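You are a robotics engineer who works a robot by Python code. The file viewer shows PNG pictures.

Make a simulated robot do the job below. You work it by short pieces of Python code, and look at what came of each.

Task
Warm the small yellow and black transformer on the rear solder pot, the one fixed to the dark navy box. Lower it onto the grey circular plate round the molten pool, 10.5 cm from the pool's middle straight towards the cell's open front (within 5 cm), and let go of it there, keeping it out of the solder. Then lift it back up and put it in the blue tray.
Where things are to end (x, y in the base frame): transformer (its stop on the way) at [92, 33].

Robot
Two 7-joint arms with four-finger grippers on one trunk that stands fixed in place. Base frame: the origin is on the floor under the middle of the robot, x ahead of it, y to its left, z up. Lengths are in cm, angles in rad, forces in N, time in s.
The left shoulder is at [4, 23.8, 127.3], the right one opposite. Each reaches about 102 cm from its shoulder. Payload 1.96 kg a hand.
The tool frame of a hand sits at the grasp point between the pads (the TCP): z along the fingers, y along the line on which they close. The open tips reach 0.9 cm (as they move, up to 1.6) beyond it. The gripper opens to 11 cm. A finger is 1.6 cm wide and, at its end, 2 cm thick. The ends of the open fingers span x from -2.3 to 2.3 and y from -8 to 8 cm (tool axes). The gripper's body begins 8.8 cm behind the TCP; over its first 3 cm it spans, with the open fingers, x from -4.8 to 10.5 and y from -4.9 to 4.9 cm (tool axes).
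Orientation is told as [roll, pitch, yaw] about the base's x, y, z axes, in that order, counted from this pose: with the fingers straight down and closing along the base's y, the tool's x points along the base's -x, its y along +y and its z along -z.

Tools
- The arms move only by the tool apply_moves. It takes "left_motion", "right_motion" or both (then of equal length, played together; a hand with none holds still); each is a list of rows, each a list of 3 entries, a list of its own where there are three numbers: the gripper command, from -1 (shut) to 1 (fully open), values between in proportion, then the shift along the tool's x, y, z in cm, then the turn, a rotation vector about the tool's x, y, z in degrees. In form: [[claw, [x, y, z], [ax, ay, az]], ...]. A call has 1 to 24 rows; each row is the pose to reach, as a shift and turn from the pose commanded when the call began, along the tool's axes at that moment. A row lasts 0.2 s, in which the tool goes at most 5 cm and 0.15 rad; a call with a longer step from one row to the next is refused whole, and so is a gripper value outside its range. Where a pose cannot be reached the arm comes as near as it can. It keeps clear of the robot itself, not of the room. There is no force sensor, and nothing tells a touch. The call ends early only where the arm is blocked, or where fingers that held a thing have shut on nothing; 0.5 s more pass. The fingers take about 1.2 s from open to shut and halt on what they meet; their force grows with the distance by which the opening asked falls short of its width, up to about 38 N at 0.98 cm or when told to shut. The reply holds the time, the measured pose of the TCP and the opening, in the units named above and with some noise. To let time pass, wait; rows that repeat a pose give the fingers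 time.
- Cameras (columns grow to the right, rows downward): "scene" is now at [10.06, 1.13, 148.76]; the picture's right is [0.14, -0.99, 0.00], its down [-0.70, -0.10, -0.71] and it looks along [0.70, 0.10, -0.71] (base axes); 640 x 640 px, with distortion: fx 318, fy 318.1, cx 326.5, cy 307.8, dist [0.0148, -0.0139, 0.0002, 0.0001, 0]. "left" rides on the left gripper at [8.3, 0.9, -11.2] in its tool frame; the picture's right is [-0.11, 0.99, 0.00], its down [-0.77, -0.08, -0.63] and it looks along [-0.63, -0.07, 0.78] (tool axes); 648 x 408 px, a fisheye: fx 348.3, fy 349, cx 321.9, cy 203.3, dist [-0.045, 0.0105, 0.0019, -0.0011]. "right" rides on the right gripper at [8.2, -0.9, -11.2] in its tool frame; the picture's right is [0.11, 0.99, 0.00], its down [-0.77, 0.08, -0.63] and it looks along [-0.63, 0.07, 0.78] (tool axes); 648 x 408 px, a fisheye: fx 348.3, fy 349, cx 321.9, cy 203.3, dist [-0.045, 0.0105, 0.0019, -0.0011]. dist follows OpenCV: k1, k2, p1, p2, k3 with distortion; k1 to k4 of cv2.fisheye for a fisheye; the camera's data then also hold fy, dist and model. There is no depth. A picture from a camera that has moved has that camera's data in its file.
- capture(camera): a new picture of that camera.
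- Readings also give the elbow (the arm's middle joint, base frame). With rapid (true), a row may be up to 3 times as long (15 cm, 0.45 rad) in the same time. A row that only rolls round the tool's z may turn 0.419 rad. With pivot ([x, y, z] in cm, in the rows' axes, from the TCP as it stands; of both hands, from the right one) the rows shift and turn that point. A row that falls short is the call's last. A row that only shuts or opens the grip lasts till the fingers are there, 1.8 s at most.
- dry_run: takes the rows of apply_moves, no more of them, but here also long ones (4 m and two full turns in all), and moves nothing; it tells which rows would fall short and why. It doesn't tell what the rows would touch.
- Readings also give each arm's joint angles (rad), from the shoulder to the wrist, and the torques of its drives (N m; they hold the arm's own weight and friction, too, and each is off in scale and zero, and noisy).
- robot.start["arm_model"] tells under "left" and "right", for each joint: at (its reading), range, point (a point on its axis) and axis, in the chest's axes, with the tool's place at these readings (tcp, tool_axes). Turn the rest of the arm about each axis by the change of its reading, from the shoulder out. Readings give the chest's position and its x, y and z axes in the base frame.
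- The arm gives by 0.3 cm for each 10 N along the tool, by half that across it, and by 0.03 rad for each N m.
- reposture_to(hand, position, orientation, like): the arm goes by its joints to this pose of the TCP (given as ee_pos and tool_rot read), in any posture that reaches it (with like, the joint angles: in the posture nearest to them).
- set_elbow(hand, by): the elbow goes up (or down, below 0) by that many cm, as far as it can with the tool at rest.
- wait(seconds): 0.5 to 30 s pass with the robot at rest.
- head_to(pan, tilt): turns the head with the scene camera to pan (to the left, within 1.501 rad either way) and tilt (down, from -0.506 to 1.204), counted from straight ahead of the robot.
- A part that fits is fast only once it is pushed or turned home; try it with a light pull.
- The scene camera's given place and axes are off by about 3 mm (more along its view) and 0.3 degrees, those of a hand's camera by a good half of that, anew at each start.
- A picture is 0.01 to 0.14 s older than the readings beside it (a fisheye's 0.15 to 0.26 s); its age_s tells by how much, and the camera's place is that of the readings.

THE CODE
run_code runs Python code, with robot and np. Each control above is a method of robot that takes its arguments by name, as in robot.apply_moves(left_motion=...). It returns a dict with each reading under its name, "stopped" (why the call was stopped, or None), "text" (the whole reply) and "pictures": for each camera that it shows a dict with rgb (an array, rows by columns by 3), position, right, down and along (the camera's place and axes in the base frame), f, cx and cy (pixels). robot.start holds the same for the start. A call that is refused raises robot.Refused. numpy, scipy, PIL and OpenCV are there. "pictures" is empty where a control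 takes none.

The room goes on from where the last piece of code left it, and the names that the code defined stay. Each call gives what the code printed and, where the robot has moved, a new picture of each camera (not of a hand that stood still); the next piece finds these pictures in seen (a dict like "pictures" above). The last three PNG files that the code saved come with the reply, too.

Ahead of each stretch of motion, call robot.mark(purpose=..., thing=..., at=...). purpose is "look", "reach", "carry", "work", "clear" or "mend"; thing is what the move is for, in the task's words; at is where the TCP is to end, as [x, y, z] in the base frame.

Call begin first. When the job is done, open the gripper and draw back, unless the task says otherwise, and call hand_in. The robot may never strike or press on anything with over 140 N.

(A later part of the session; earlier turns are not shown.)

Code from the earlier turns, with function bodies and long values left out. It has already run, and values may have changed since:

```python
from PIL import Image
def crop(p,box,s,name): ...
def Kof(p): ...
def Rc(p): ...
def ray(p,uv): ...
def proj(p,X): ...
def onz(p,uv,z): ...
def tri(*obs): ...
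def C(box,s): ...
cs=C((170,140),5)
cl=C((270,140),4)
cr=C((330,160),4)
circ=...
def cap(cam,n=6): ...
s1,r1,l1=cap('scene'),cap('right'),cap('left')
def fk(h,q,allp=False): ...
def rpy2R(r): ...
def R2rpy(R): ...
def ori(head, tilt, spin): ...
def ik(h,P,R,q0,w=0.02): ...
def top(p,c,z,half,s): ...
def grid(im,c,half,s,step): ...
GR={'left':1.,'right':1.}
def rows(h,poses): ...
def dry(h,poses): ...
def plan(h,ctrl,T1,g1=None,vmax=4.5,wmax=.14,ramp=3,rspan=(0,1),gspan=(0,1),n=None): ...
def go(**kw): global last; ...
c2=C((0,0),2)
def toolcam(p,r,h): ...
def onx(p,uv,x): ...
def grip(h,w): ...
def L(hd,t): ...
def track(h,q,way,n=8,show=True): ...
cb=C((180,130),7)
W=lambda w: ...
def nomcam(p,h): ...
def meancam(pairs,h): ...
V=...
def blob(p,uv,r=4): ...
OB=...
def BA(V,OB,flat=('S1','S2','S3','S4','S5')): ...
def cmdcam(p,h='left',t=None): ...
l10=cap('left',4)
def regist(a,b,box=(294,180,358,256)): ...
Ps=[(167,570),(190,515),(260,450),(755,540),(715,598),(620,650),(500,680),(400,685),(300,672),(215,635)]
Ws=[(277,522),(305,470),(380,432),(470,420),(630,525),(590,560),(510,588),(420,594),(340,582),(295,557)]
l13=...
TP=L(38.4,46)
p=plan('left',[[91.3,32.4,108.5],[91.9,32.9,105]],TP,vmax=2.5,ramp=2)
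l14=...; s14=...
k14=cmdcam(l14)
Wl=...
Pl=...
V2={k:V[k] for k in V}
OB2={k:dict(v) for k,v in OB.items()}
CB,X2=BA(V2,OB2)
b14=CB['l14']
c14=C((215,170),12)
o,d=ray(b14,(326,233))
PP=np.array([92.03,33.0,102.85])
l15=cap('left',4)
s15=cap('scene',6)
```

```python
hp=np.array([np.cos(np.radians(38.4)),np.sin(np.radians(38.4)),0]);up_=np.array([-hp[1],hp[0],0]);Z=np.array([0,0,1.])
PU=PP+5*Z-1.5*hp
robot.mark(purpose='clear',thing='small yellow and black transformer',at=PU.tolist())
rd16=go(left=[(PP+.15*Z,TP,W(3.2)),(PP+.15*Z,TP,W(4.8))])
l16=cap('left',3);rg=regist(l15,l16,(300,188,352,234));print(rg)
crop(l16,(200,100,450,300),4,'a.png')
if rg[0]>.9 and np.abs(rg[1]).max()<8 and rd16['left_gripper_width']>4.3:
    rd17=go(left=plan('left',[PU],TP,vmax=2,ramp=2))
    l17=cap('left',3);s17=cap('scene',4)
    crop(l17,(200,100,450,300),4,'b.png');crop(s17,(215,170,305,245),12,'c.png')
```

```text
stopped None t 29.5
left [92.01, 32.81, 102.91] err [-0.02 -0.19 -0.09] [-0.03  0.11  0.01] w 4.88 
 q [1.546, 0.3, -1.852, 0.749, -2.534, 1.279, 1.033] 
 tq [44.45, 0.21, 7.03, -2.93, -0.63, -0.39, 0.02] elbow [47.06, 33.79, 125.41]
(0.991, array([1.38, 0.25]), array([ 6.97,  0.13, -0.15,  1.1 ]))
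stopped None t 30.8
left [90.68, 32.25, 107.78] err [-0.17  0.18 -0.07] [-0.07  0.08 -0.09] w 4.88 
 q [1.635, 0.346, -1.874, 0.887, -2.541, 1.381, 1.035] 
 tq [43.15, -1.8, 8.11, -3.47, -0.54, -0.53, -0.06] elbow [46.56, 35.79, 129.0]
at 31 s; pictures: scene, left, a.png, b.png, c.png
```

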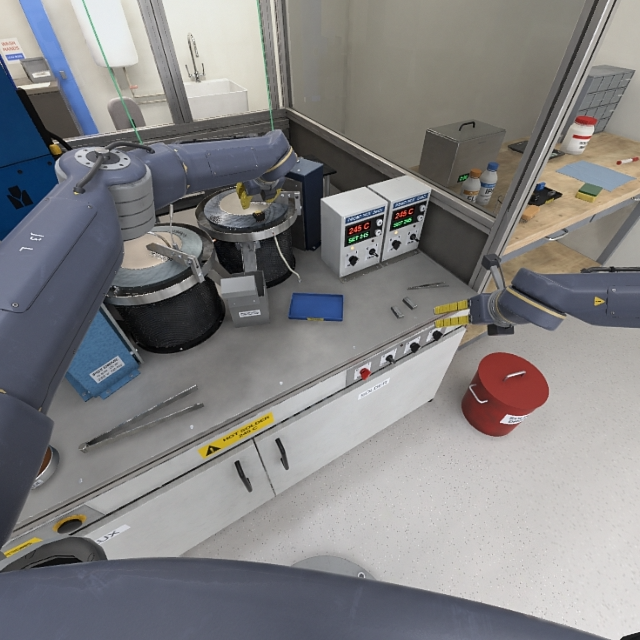

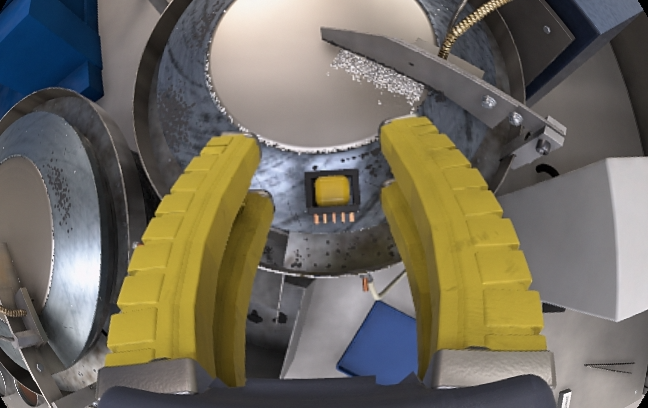

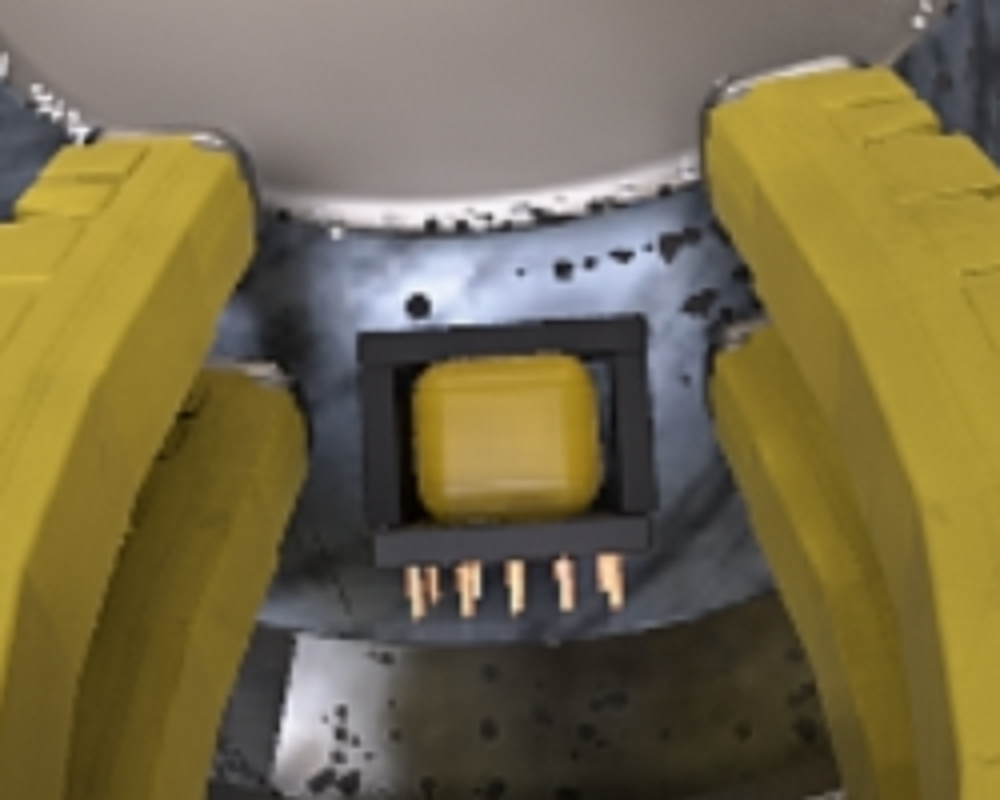

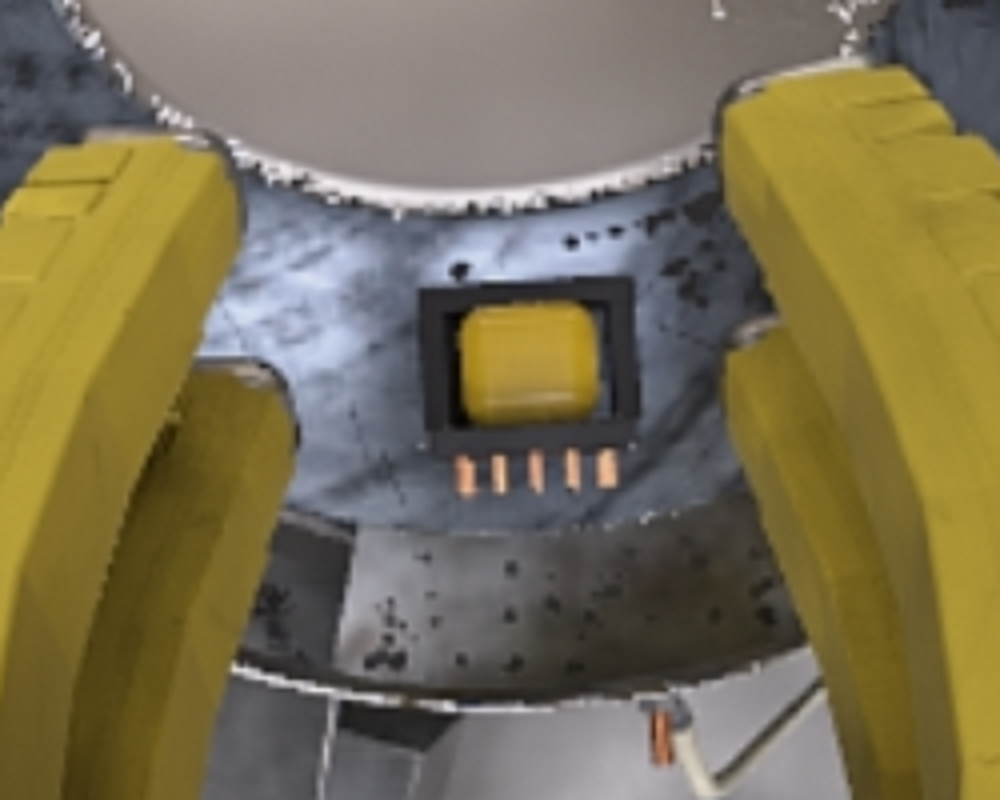

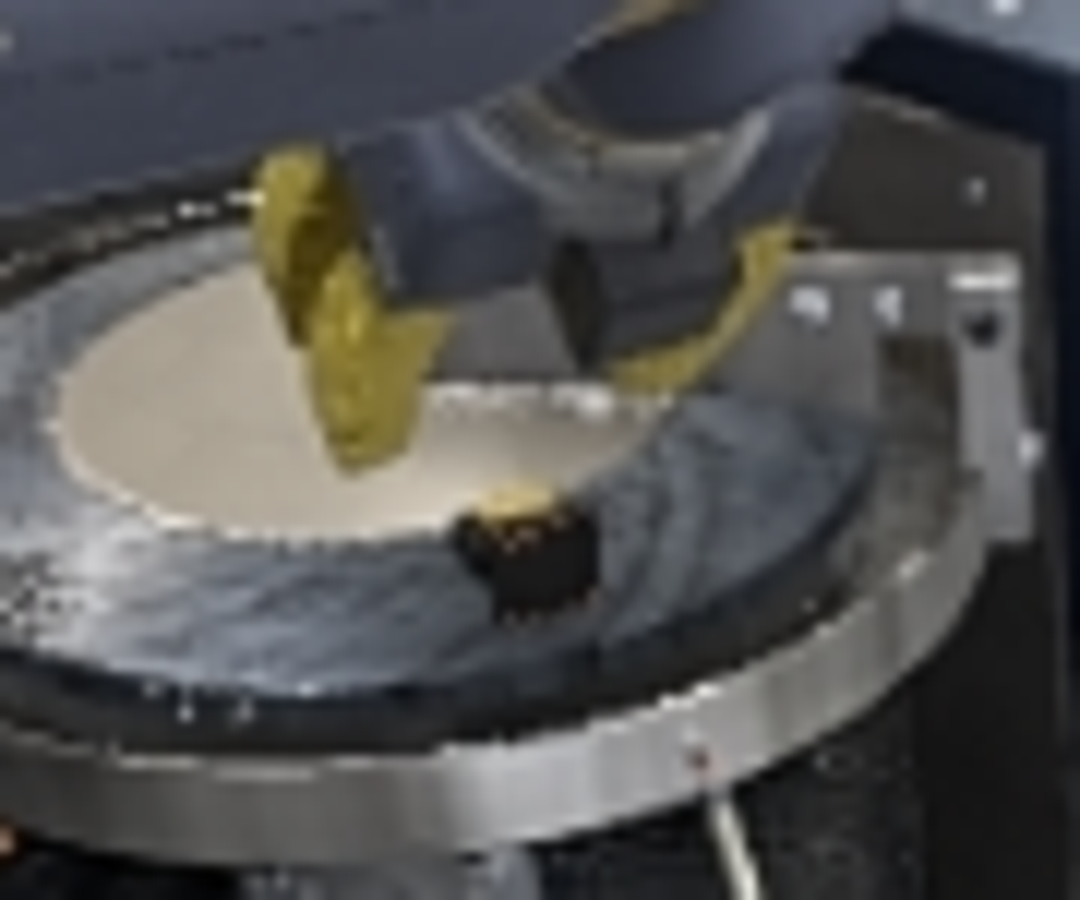

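```python
robot.mark(purpose='work',thing='small yellow and black transformer',at=PU.tolist())
robot.wait(seconds=4)
l18=cap('left',3);rg=regist(l17,l18,(300,166,364,228));print(rg)
X=onz(cmdcam(l18),(332,190),101.8);print('transformer at',X,'from pool',np.linalg.norm(X[:2]-[100.15,39.4]))
if np.abs(rg[1]).max()<1.5:
    robot.mark(purpose='reach',thing='small yellow and black transformer',at=(PP+.13*Z).tolist())
    rd19=go(left=plan('left',[PP+.13*Z],TP,W(4.4),vmax=1.8,ramp=2))
    l19=cap('left',3);print(regist(l16,l19,(296,184,358,238)))
    Image.fromarray(np.hstack([x['rgb'][150:270,260:395] for x in [l10,l19]])).resize((1620,720),Image.BICUBIC).save('a.png')
```

```text
(0.99, array([ 0.1 , -0.95]), array([-0.3 , -0.34,  0.88, -0.97]))
transformer at [ 91.63  32.49 101.8 ] from pool 10.965454535984644
stopped None t 35.9
left [92.08, 32.99, 103.1] err [ 0.05 -0.01  0.12] [-0.11 -0.24 -0.05] w 4.54 
 q [1.548, 0.305, -1.85, 0.757, -2.543, 1.281, 1.042] 
 tq [44.14, -0.16, 7.2, -3.1, -0.65, -0.51, 0.04] elbow [47.18, 34.26, 125.56]
(0.995, array([ 1.55, -0.38]), array([-3.26,  0.96, -0.9 , -3.76]))
at 36 s; pictures: scene, left, a.png
```

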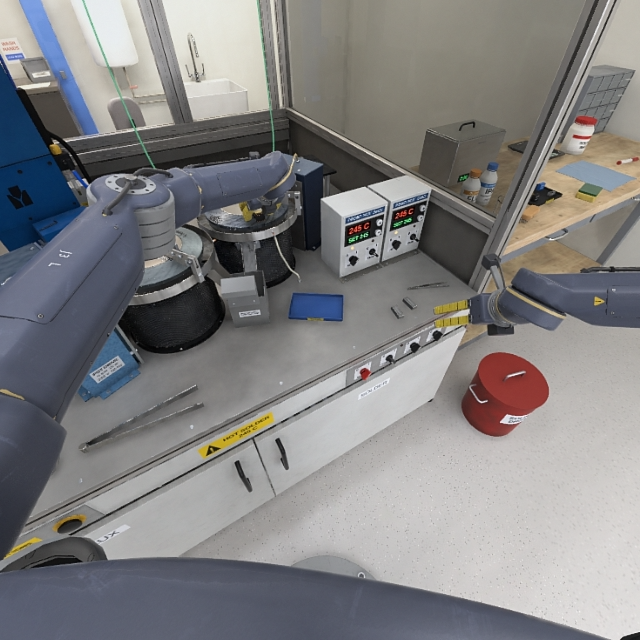

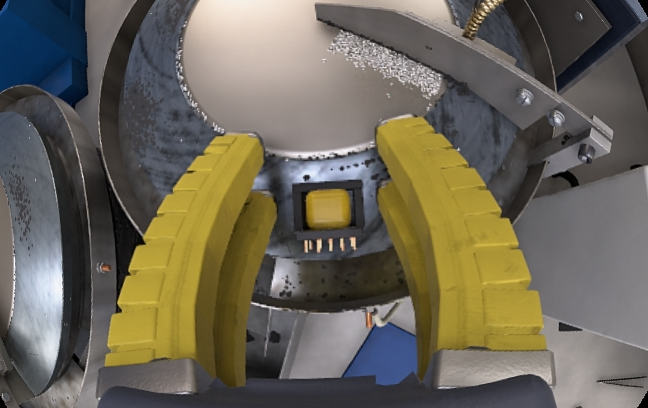

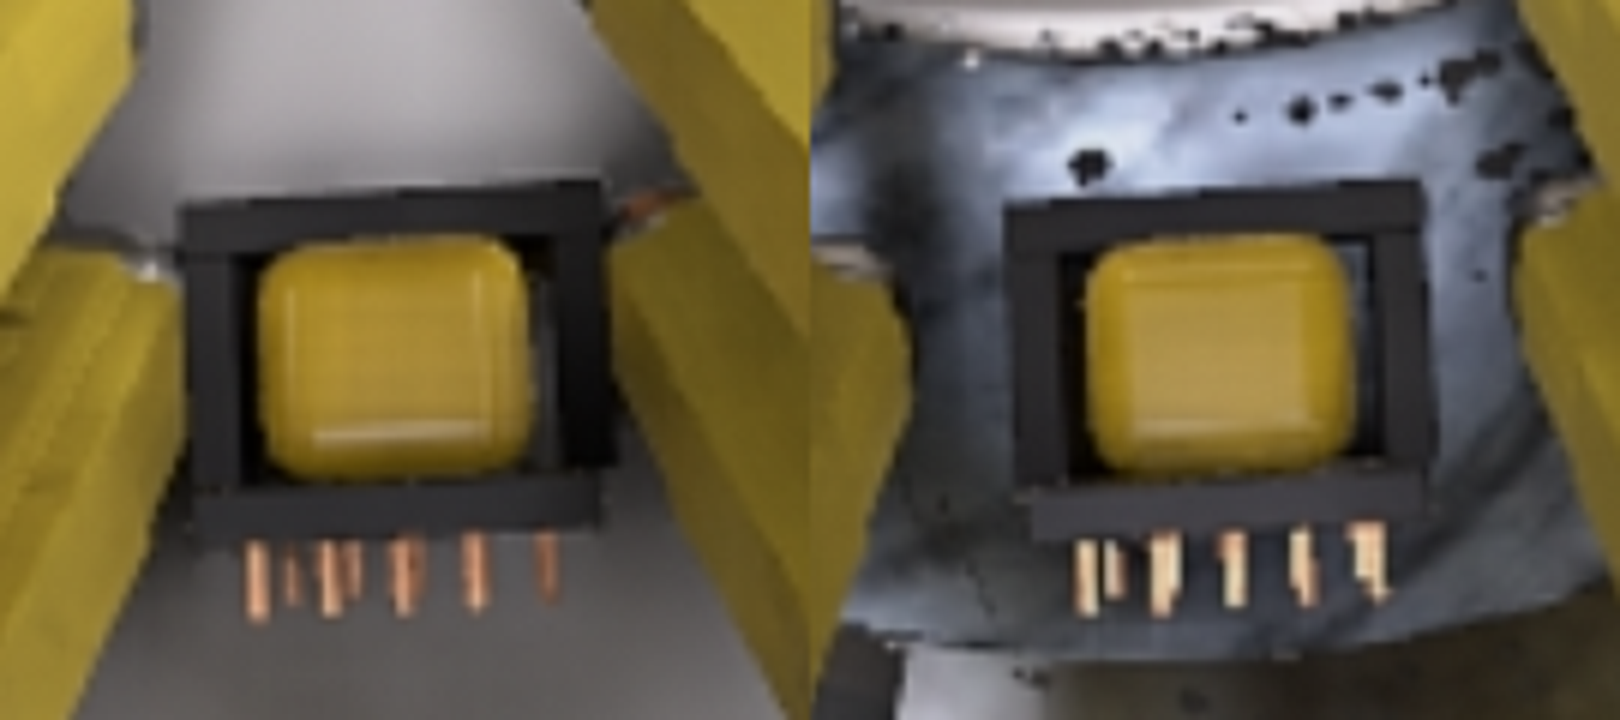

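```python
PG=PP+.02*Z-.08*up_
rd20=go(left=[(PG,TP,W(3.5)),(PG,TP,W(2.35))])
l20=cap('left',3)
if 2.85<rd20['left_gripper_width']<3.2:
    robot.mark(purpose='carry',thing='small yellow and black transformer',at=[81,14,78.8])
    rd21=go(left=plan('left',[PG+1.8*Z],TP,vmax=1,ramp=2))
    l21=cap('left',3);print(regist(l14,l21,(300,188,352,234)))
    Image.fromarray(np.hstack([x['rgb'][160:265,280:372] for x in [l14,l20,l21]])).resize((1656,630),Image.BICUBIC).save('a.png')
    s21=cap('scene',4)
    Image.fromarray(np.hstack([x['rgb'][190:235,235:285] for x in [s14,s21]])).resize((1500,675),Image.BICUBIC).save('c.png')
    q=dict(CB['s']);q['rgb']=s21['rgb'];c=(80,14)
    Image.fromarray(grid(top(q,c,77.1,14,25),c,14,25,2)).save('b.png')
```

```text
stopped None t 36.8
left [91.97, 32.87, 103.2] err [-0.11 -0.07  0.33] [-0.11 -0.24 -0.05] w 3.01 
 q [1.548, 0.302, -1.85, 0.752, -2.541, 1.279, 1.04] 
 tq [42.54, -0.41, 7.14, -3.23, -0.52, -0.45, -0.02] elbow [47.06, 34.18, 125.45]
stopped None t 37.7
left [92.1, 32.84, 104.77] err [ 0.02 -0.1   0.1 ] [-0.11 -0.24 -0.05] w 3.01 
 q [1.573, 0.307, -1.852, 0.768, -2.536, 1.302, 1.025] 
 tq [44.35, 0.15, 7.2, -3.35, -0.53, -0.41, -0.01] elbow [47.09, 34.33, 126.38]
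(0.988, array([ 0.21, -1.65]), array([ 2.15, -0.51,  1.48,  1.65]))
at 38 s; pictures: scene, left, a.png, c.png, b.png
```

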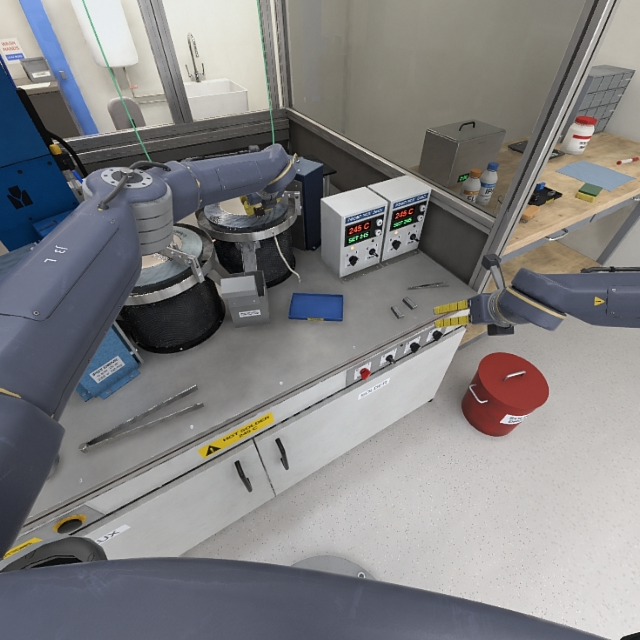

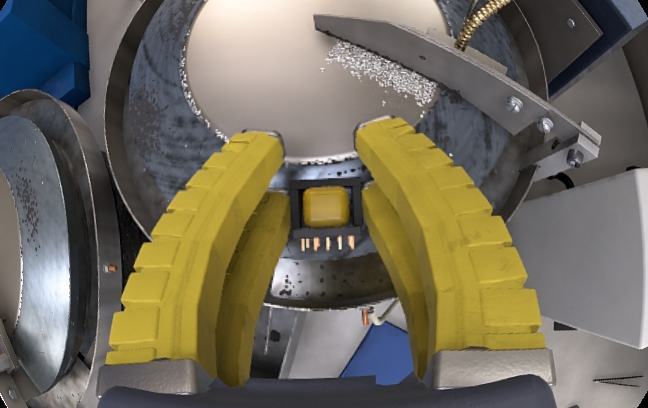

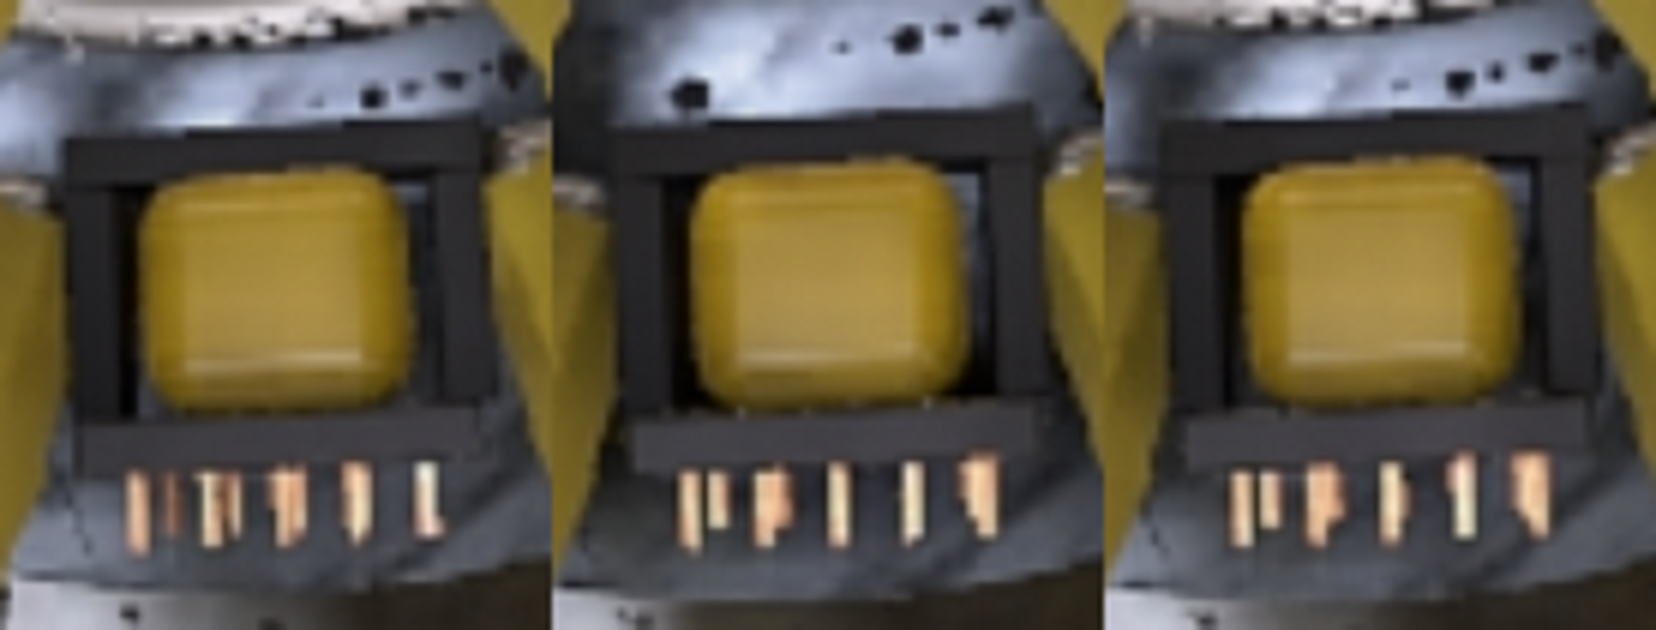

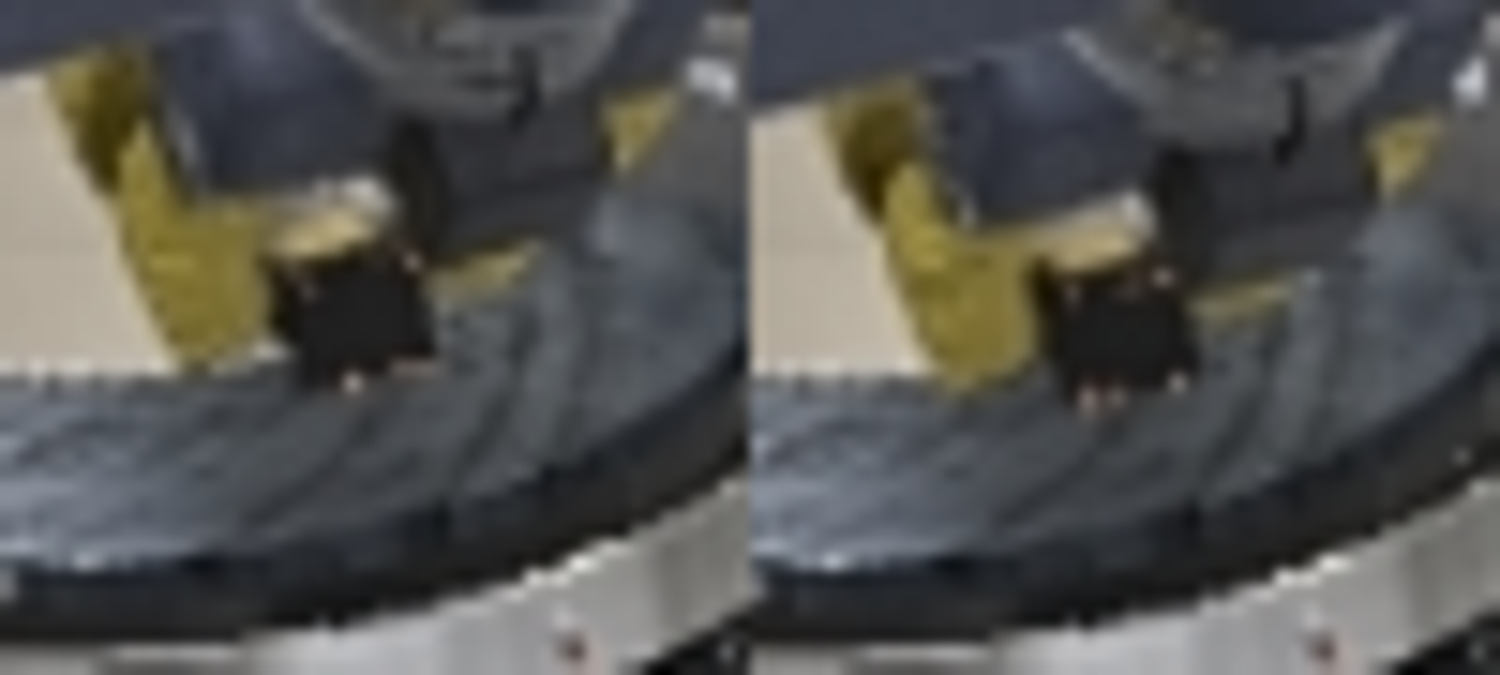

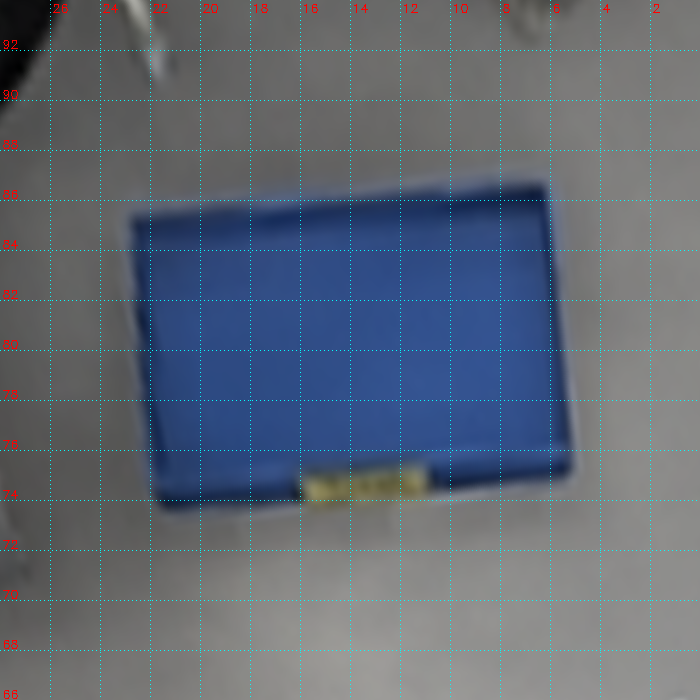

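```python
print(regist(l20,l21,(300,186,352,232)))
TT=L(5,34)
p=plan('left',[[89,30,109],[81,15,106],[81.2,13.9,90],[81.4,13.95,81]],TT,vmax=3.5,wmax=.11,ramp=3)
d=dry('left',p+[([81.4,13.95,78.5],TT,GR['left'])]);print(len(p),d['text']);print(np.array([x[0] for x in p]))
if d['text'].startswith('every'):
    robot.mark(purpose='carry',thing='small yellow and black transformer',at=[81.4,13.95,78.7])
    rd22=go(left=p)
    l22=cap('left',3);print(regist(l21,l22,(300,186,352,232)))
    crop(l22,(0,0,648,408),2,'a.png')
    c=(80,14);Image.fromarray(grid(top(cmdcam(l22),c,77.1,14,25),c,14,25,2)).save('b.png')
```

```text
(0.99, array([-0.33, -0.76]), array([-1.42, -1.72, -0.88,  2.47]))
15 every row is in reach
[[ 91.48  32.33 105.44]
 [ 90.23  30.86 106.68]
 [ 88.32  28.19 107.7 ]
 [ 86.53  25.26 107.86]
 [ 84.87  22.26 107.45]
 [ 83.34  19.35 106.43]
 [ 82.07  16.83 104.48]
 [ 81.31  15.16 101.59]
 [ 81.1   14.47  98.23]
 [ 81.14  14.26  94.79]
 [ 81.2   14.1   91.35]
 [ 81.26  14.    87.9 ]
 [ 81.33  13.95  84.45]
 [ 81.37  13.95  82.15]
 [ 81.4   13.95  81.  ]]
stopped None t 41.1
left [81.34, 13.75, 80.96] err [-0.06 -0.2  -0.04] [ 0.04  0.08 -0.01] w 3.01 
 q [1.288, 0.291, -1.834, 1.073, -2.553, 1.009, 1.004] 
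 tq [39.94, 0.49, 9.33, -0.93, -0.46, -0.44, 0.03] elbow [45.26, 33.61, 114.48]
(0.967, array([ 0.02, -0.27]), array([ 3.82,  0.82,  0.44, -3.6 ]))
at 41 s; pictures: scene, left, a.png, b.png
```

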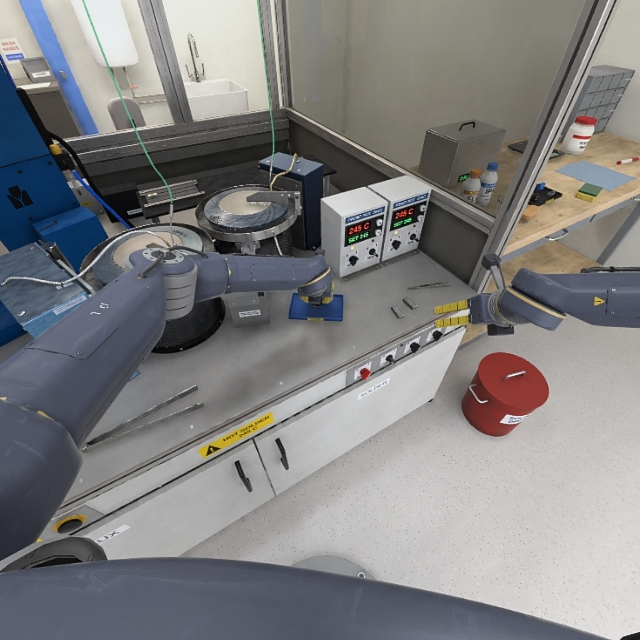

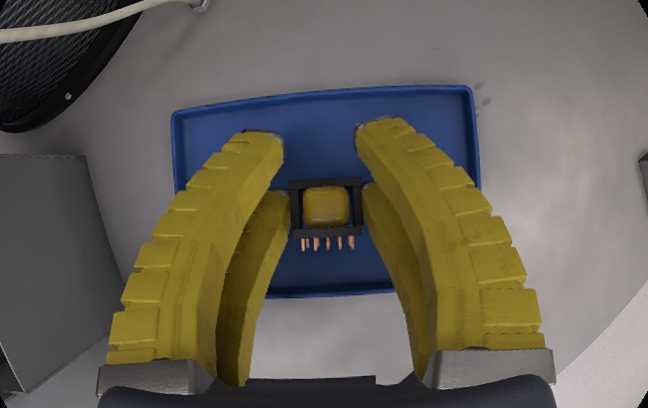

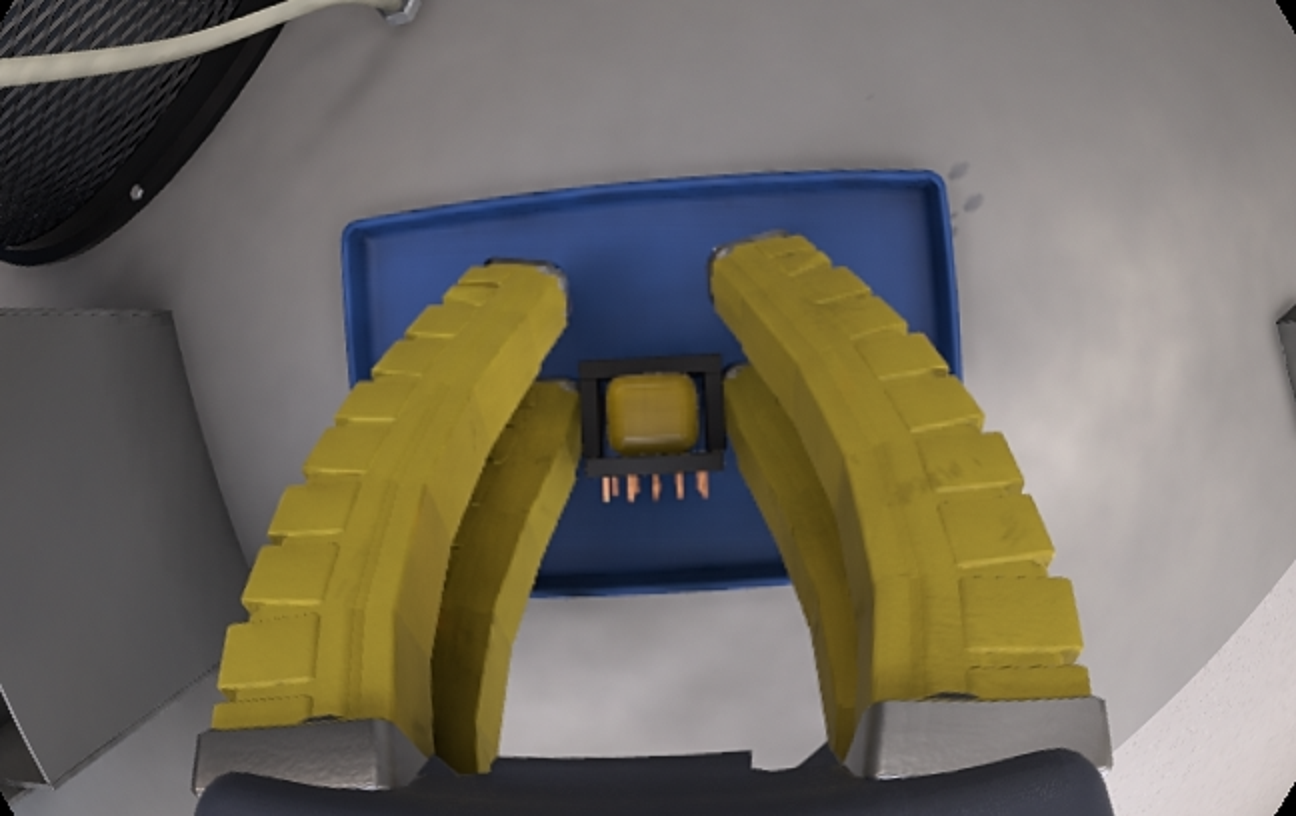

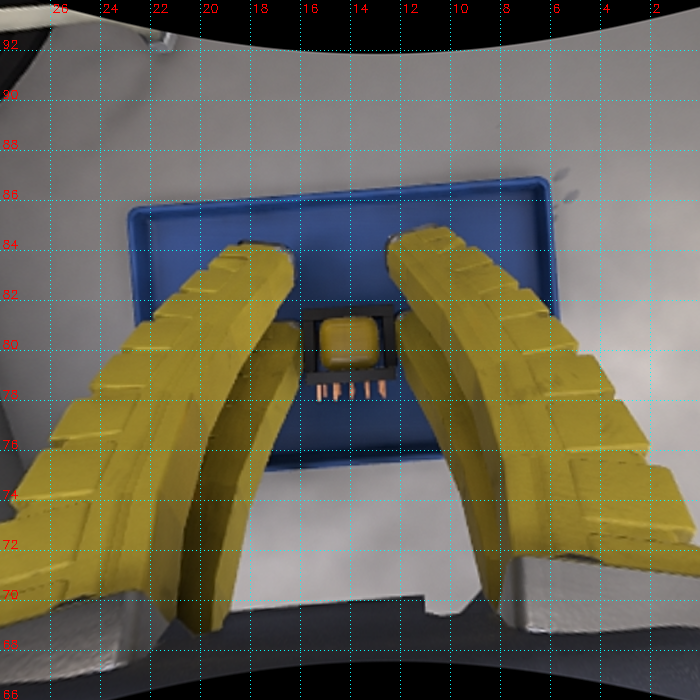

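```python
PT=np.array([81.5,13.95,78.68])
rd23=go(left=plan('left',[PT],TT,vmax=.9,ramp=2))
l23=cap('left',3);print(regist(l22,l23,(300,186,352,232)))
```

```text
stopped None t 42.2
left [81.38, 13.81, 78.84] err [-0.12 -0.14  0.16] [-0.05  0.08  0.04] w 3.01 
 q [1.25, 0.271, -1.824, 1.011, -2.553, 0.969, 0.998] 
 tq [38.16, 0.2, 8.19, -0.81, -0.14, -0.27, -0.07] elbow [45.01, 32.38, 112.8]
(0.991, array([-0.06,  0.05]), array([-0.42,  0.91, -0.34,  0.73]))
at 42 s; pictures: scene, left
```

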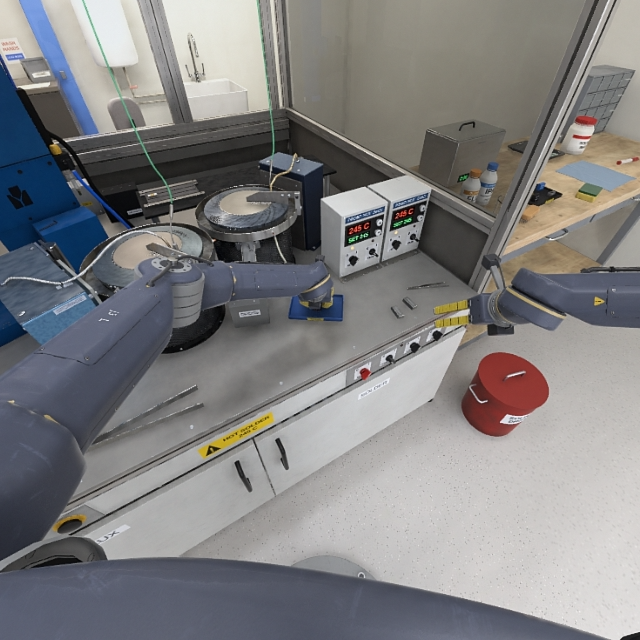

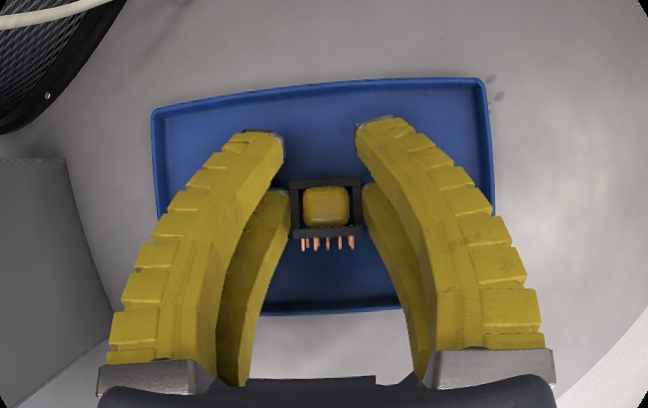

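```python
PE=[76,17,102]
robot.mark(purpose='clear',thing='small yellow and black transformer',at=PE)
rd24=go(left=[(PT+.1*Z,TT,W(3.3)),(PT+.1*Z,TT,W(5.5))])
p=plan('left',[[80.5,14,88],PE],TT,1.0,vmax=4,gspan=(.15,.9))
d=dry('left',p);print(d['text'])
if rd24['left_gripper_width']>4.5 and d['text'].startswith('every'):
    rd25=go(left=p)
    l25=cap('left',3);s25=cap('scene',4)
    Image.fromarray(np.hstack([x['rgb'][170:400,190:490] for x in [s1,s25]])).resize((1800,690),Image.BICUBIC).save('a.png')
    ims=[]
    for x in(s1,s25):
        q=dict(CB['s']);q['rgb']=x['rgb'];c=(80,14);ims.append(grid(top(q,c,77.1,14,25),c,14,25,2))
    Image.fromarray(np.hstack(ims)).save('b.png')
```

```text
stopped None t 43.0
left [81.59, 13.83, 78.85] err [ 0.09 -0.12  0.07] [-0.01  0.14  0.19] w 5.64 
 q [1.264, 0.267, -1.852, 1.011, -2.534, 0.956, 1.012] 
 tq [39.83, -0.78, 8.51, -1.17, -0.32, -0.38, -0.01] elbow [45.62, 32.52, 113.24]
every row is in reach
stopped None t 45.2
left [75.81, 16.95, 102.12] err [-0.19 -0.05  0.12] [-0.19  0.01 -0.11] w 10.95 
 q [1.648, 0.522, -1.861, 1.59, -2.473, 1.318, 0.979] 
 tq [37.84, -0.79, 11.4, -2.56, -0.44, -0.35, -0.06] elbow [43.94, 43.41, 129.31]
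at 45 s; pictures: scene, left, a.png, b.png
```

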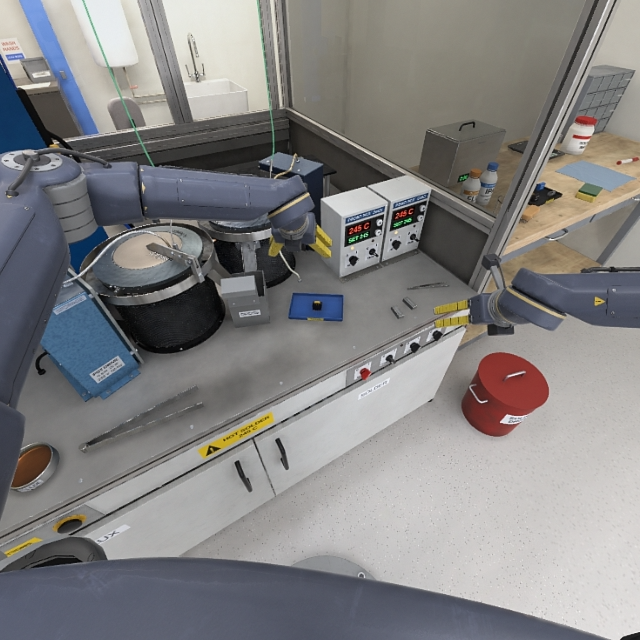

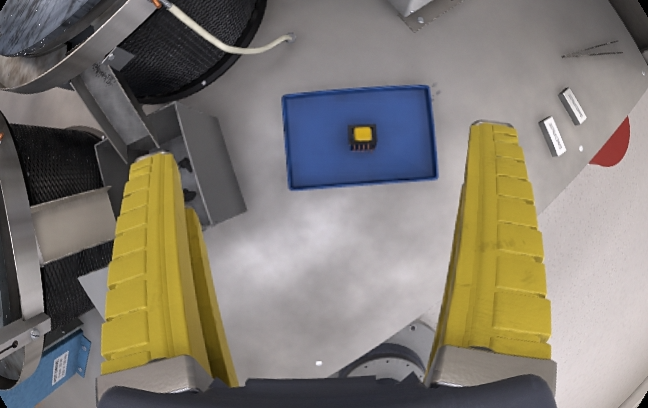

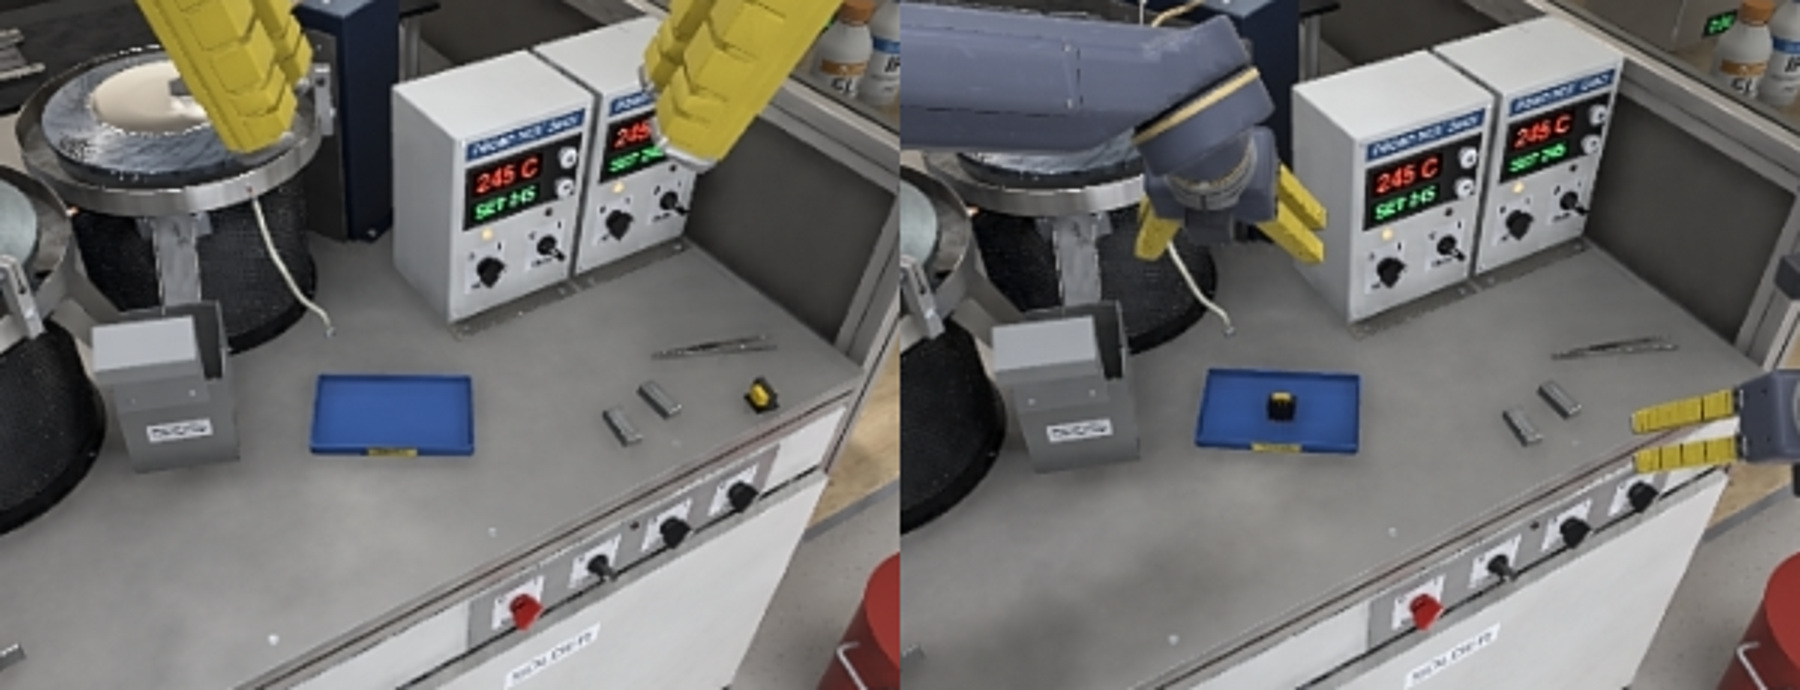

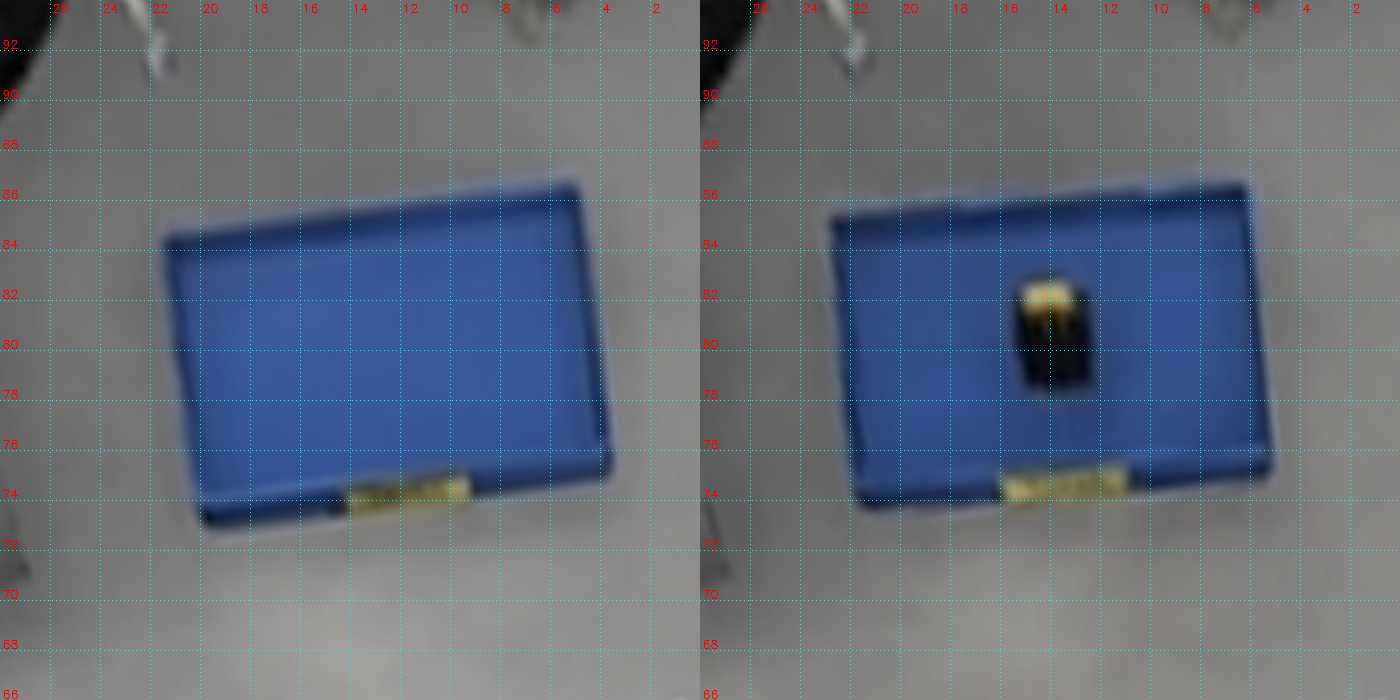

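Request:
hand_in()

```text
Handed in.
```

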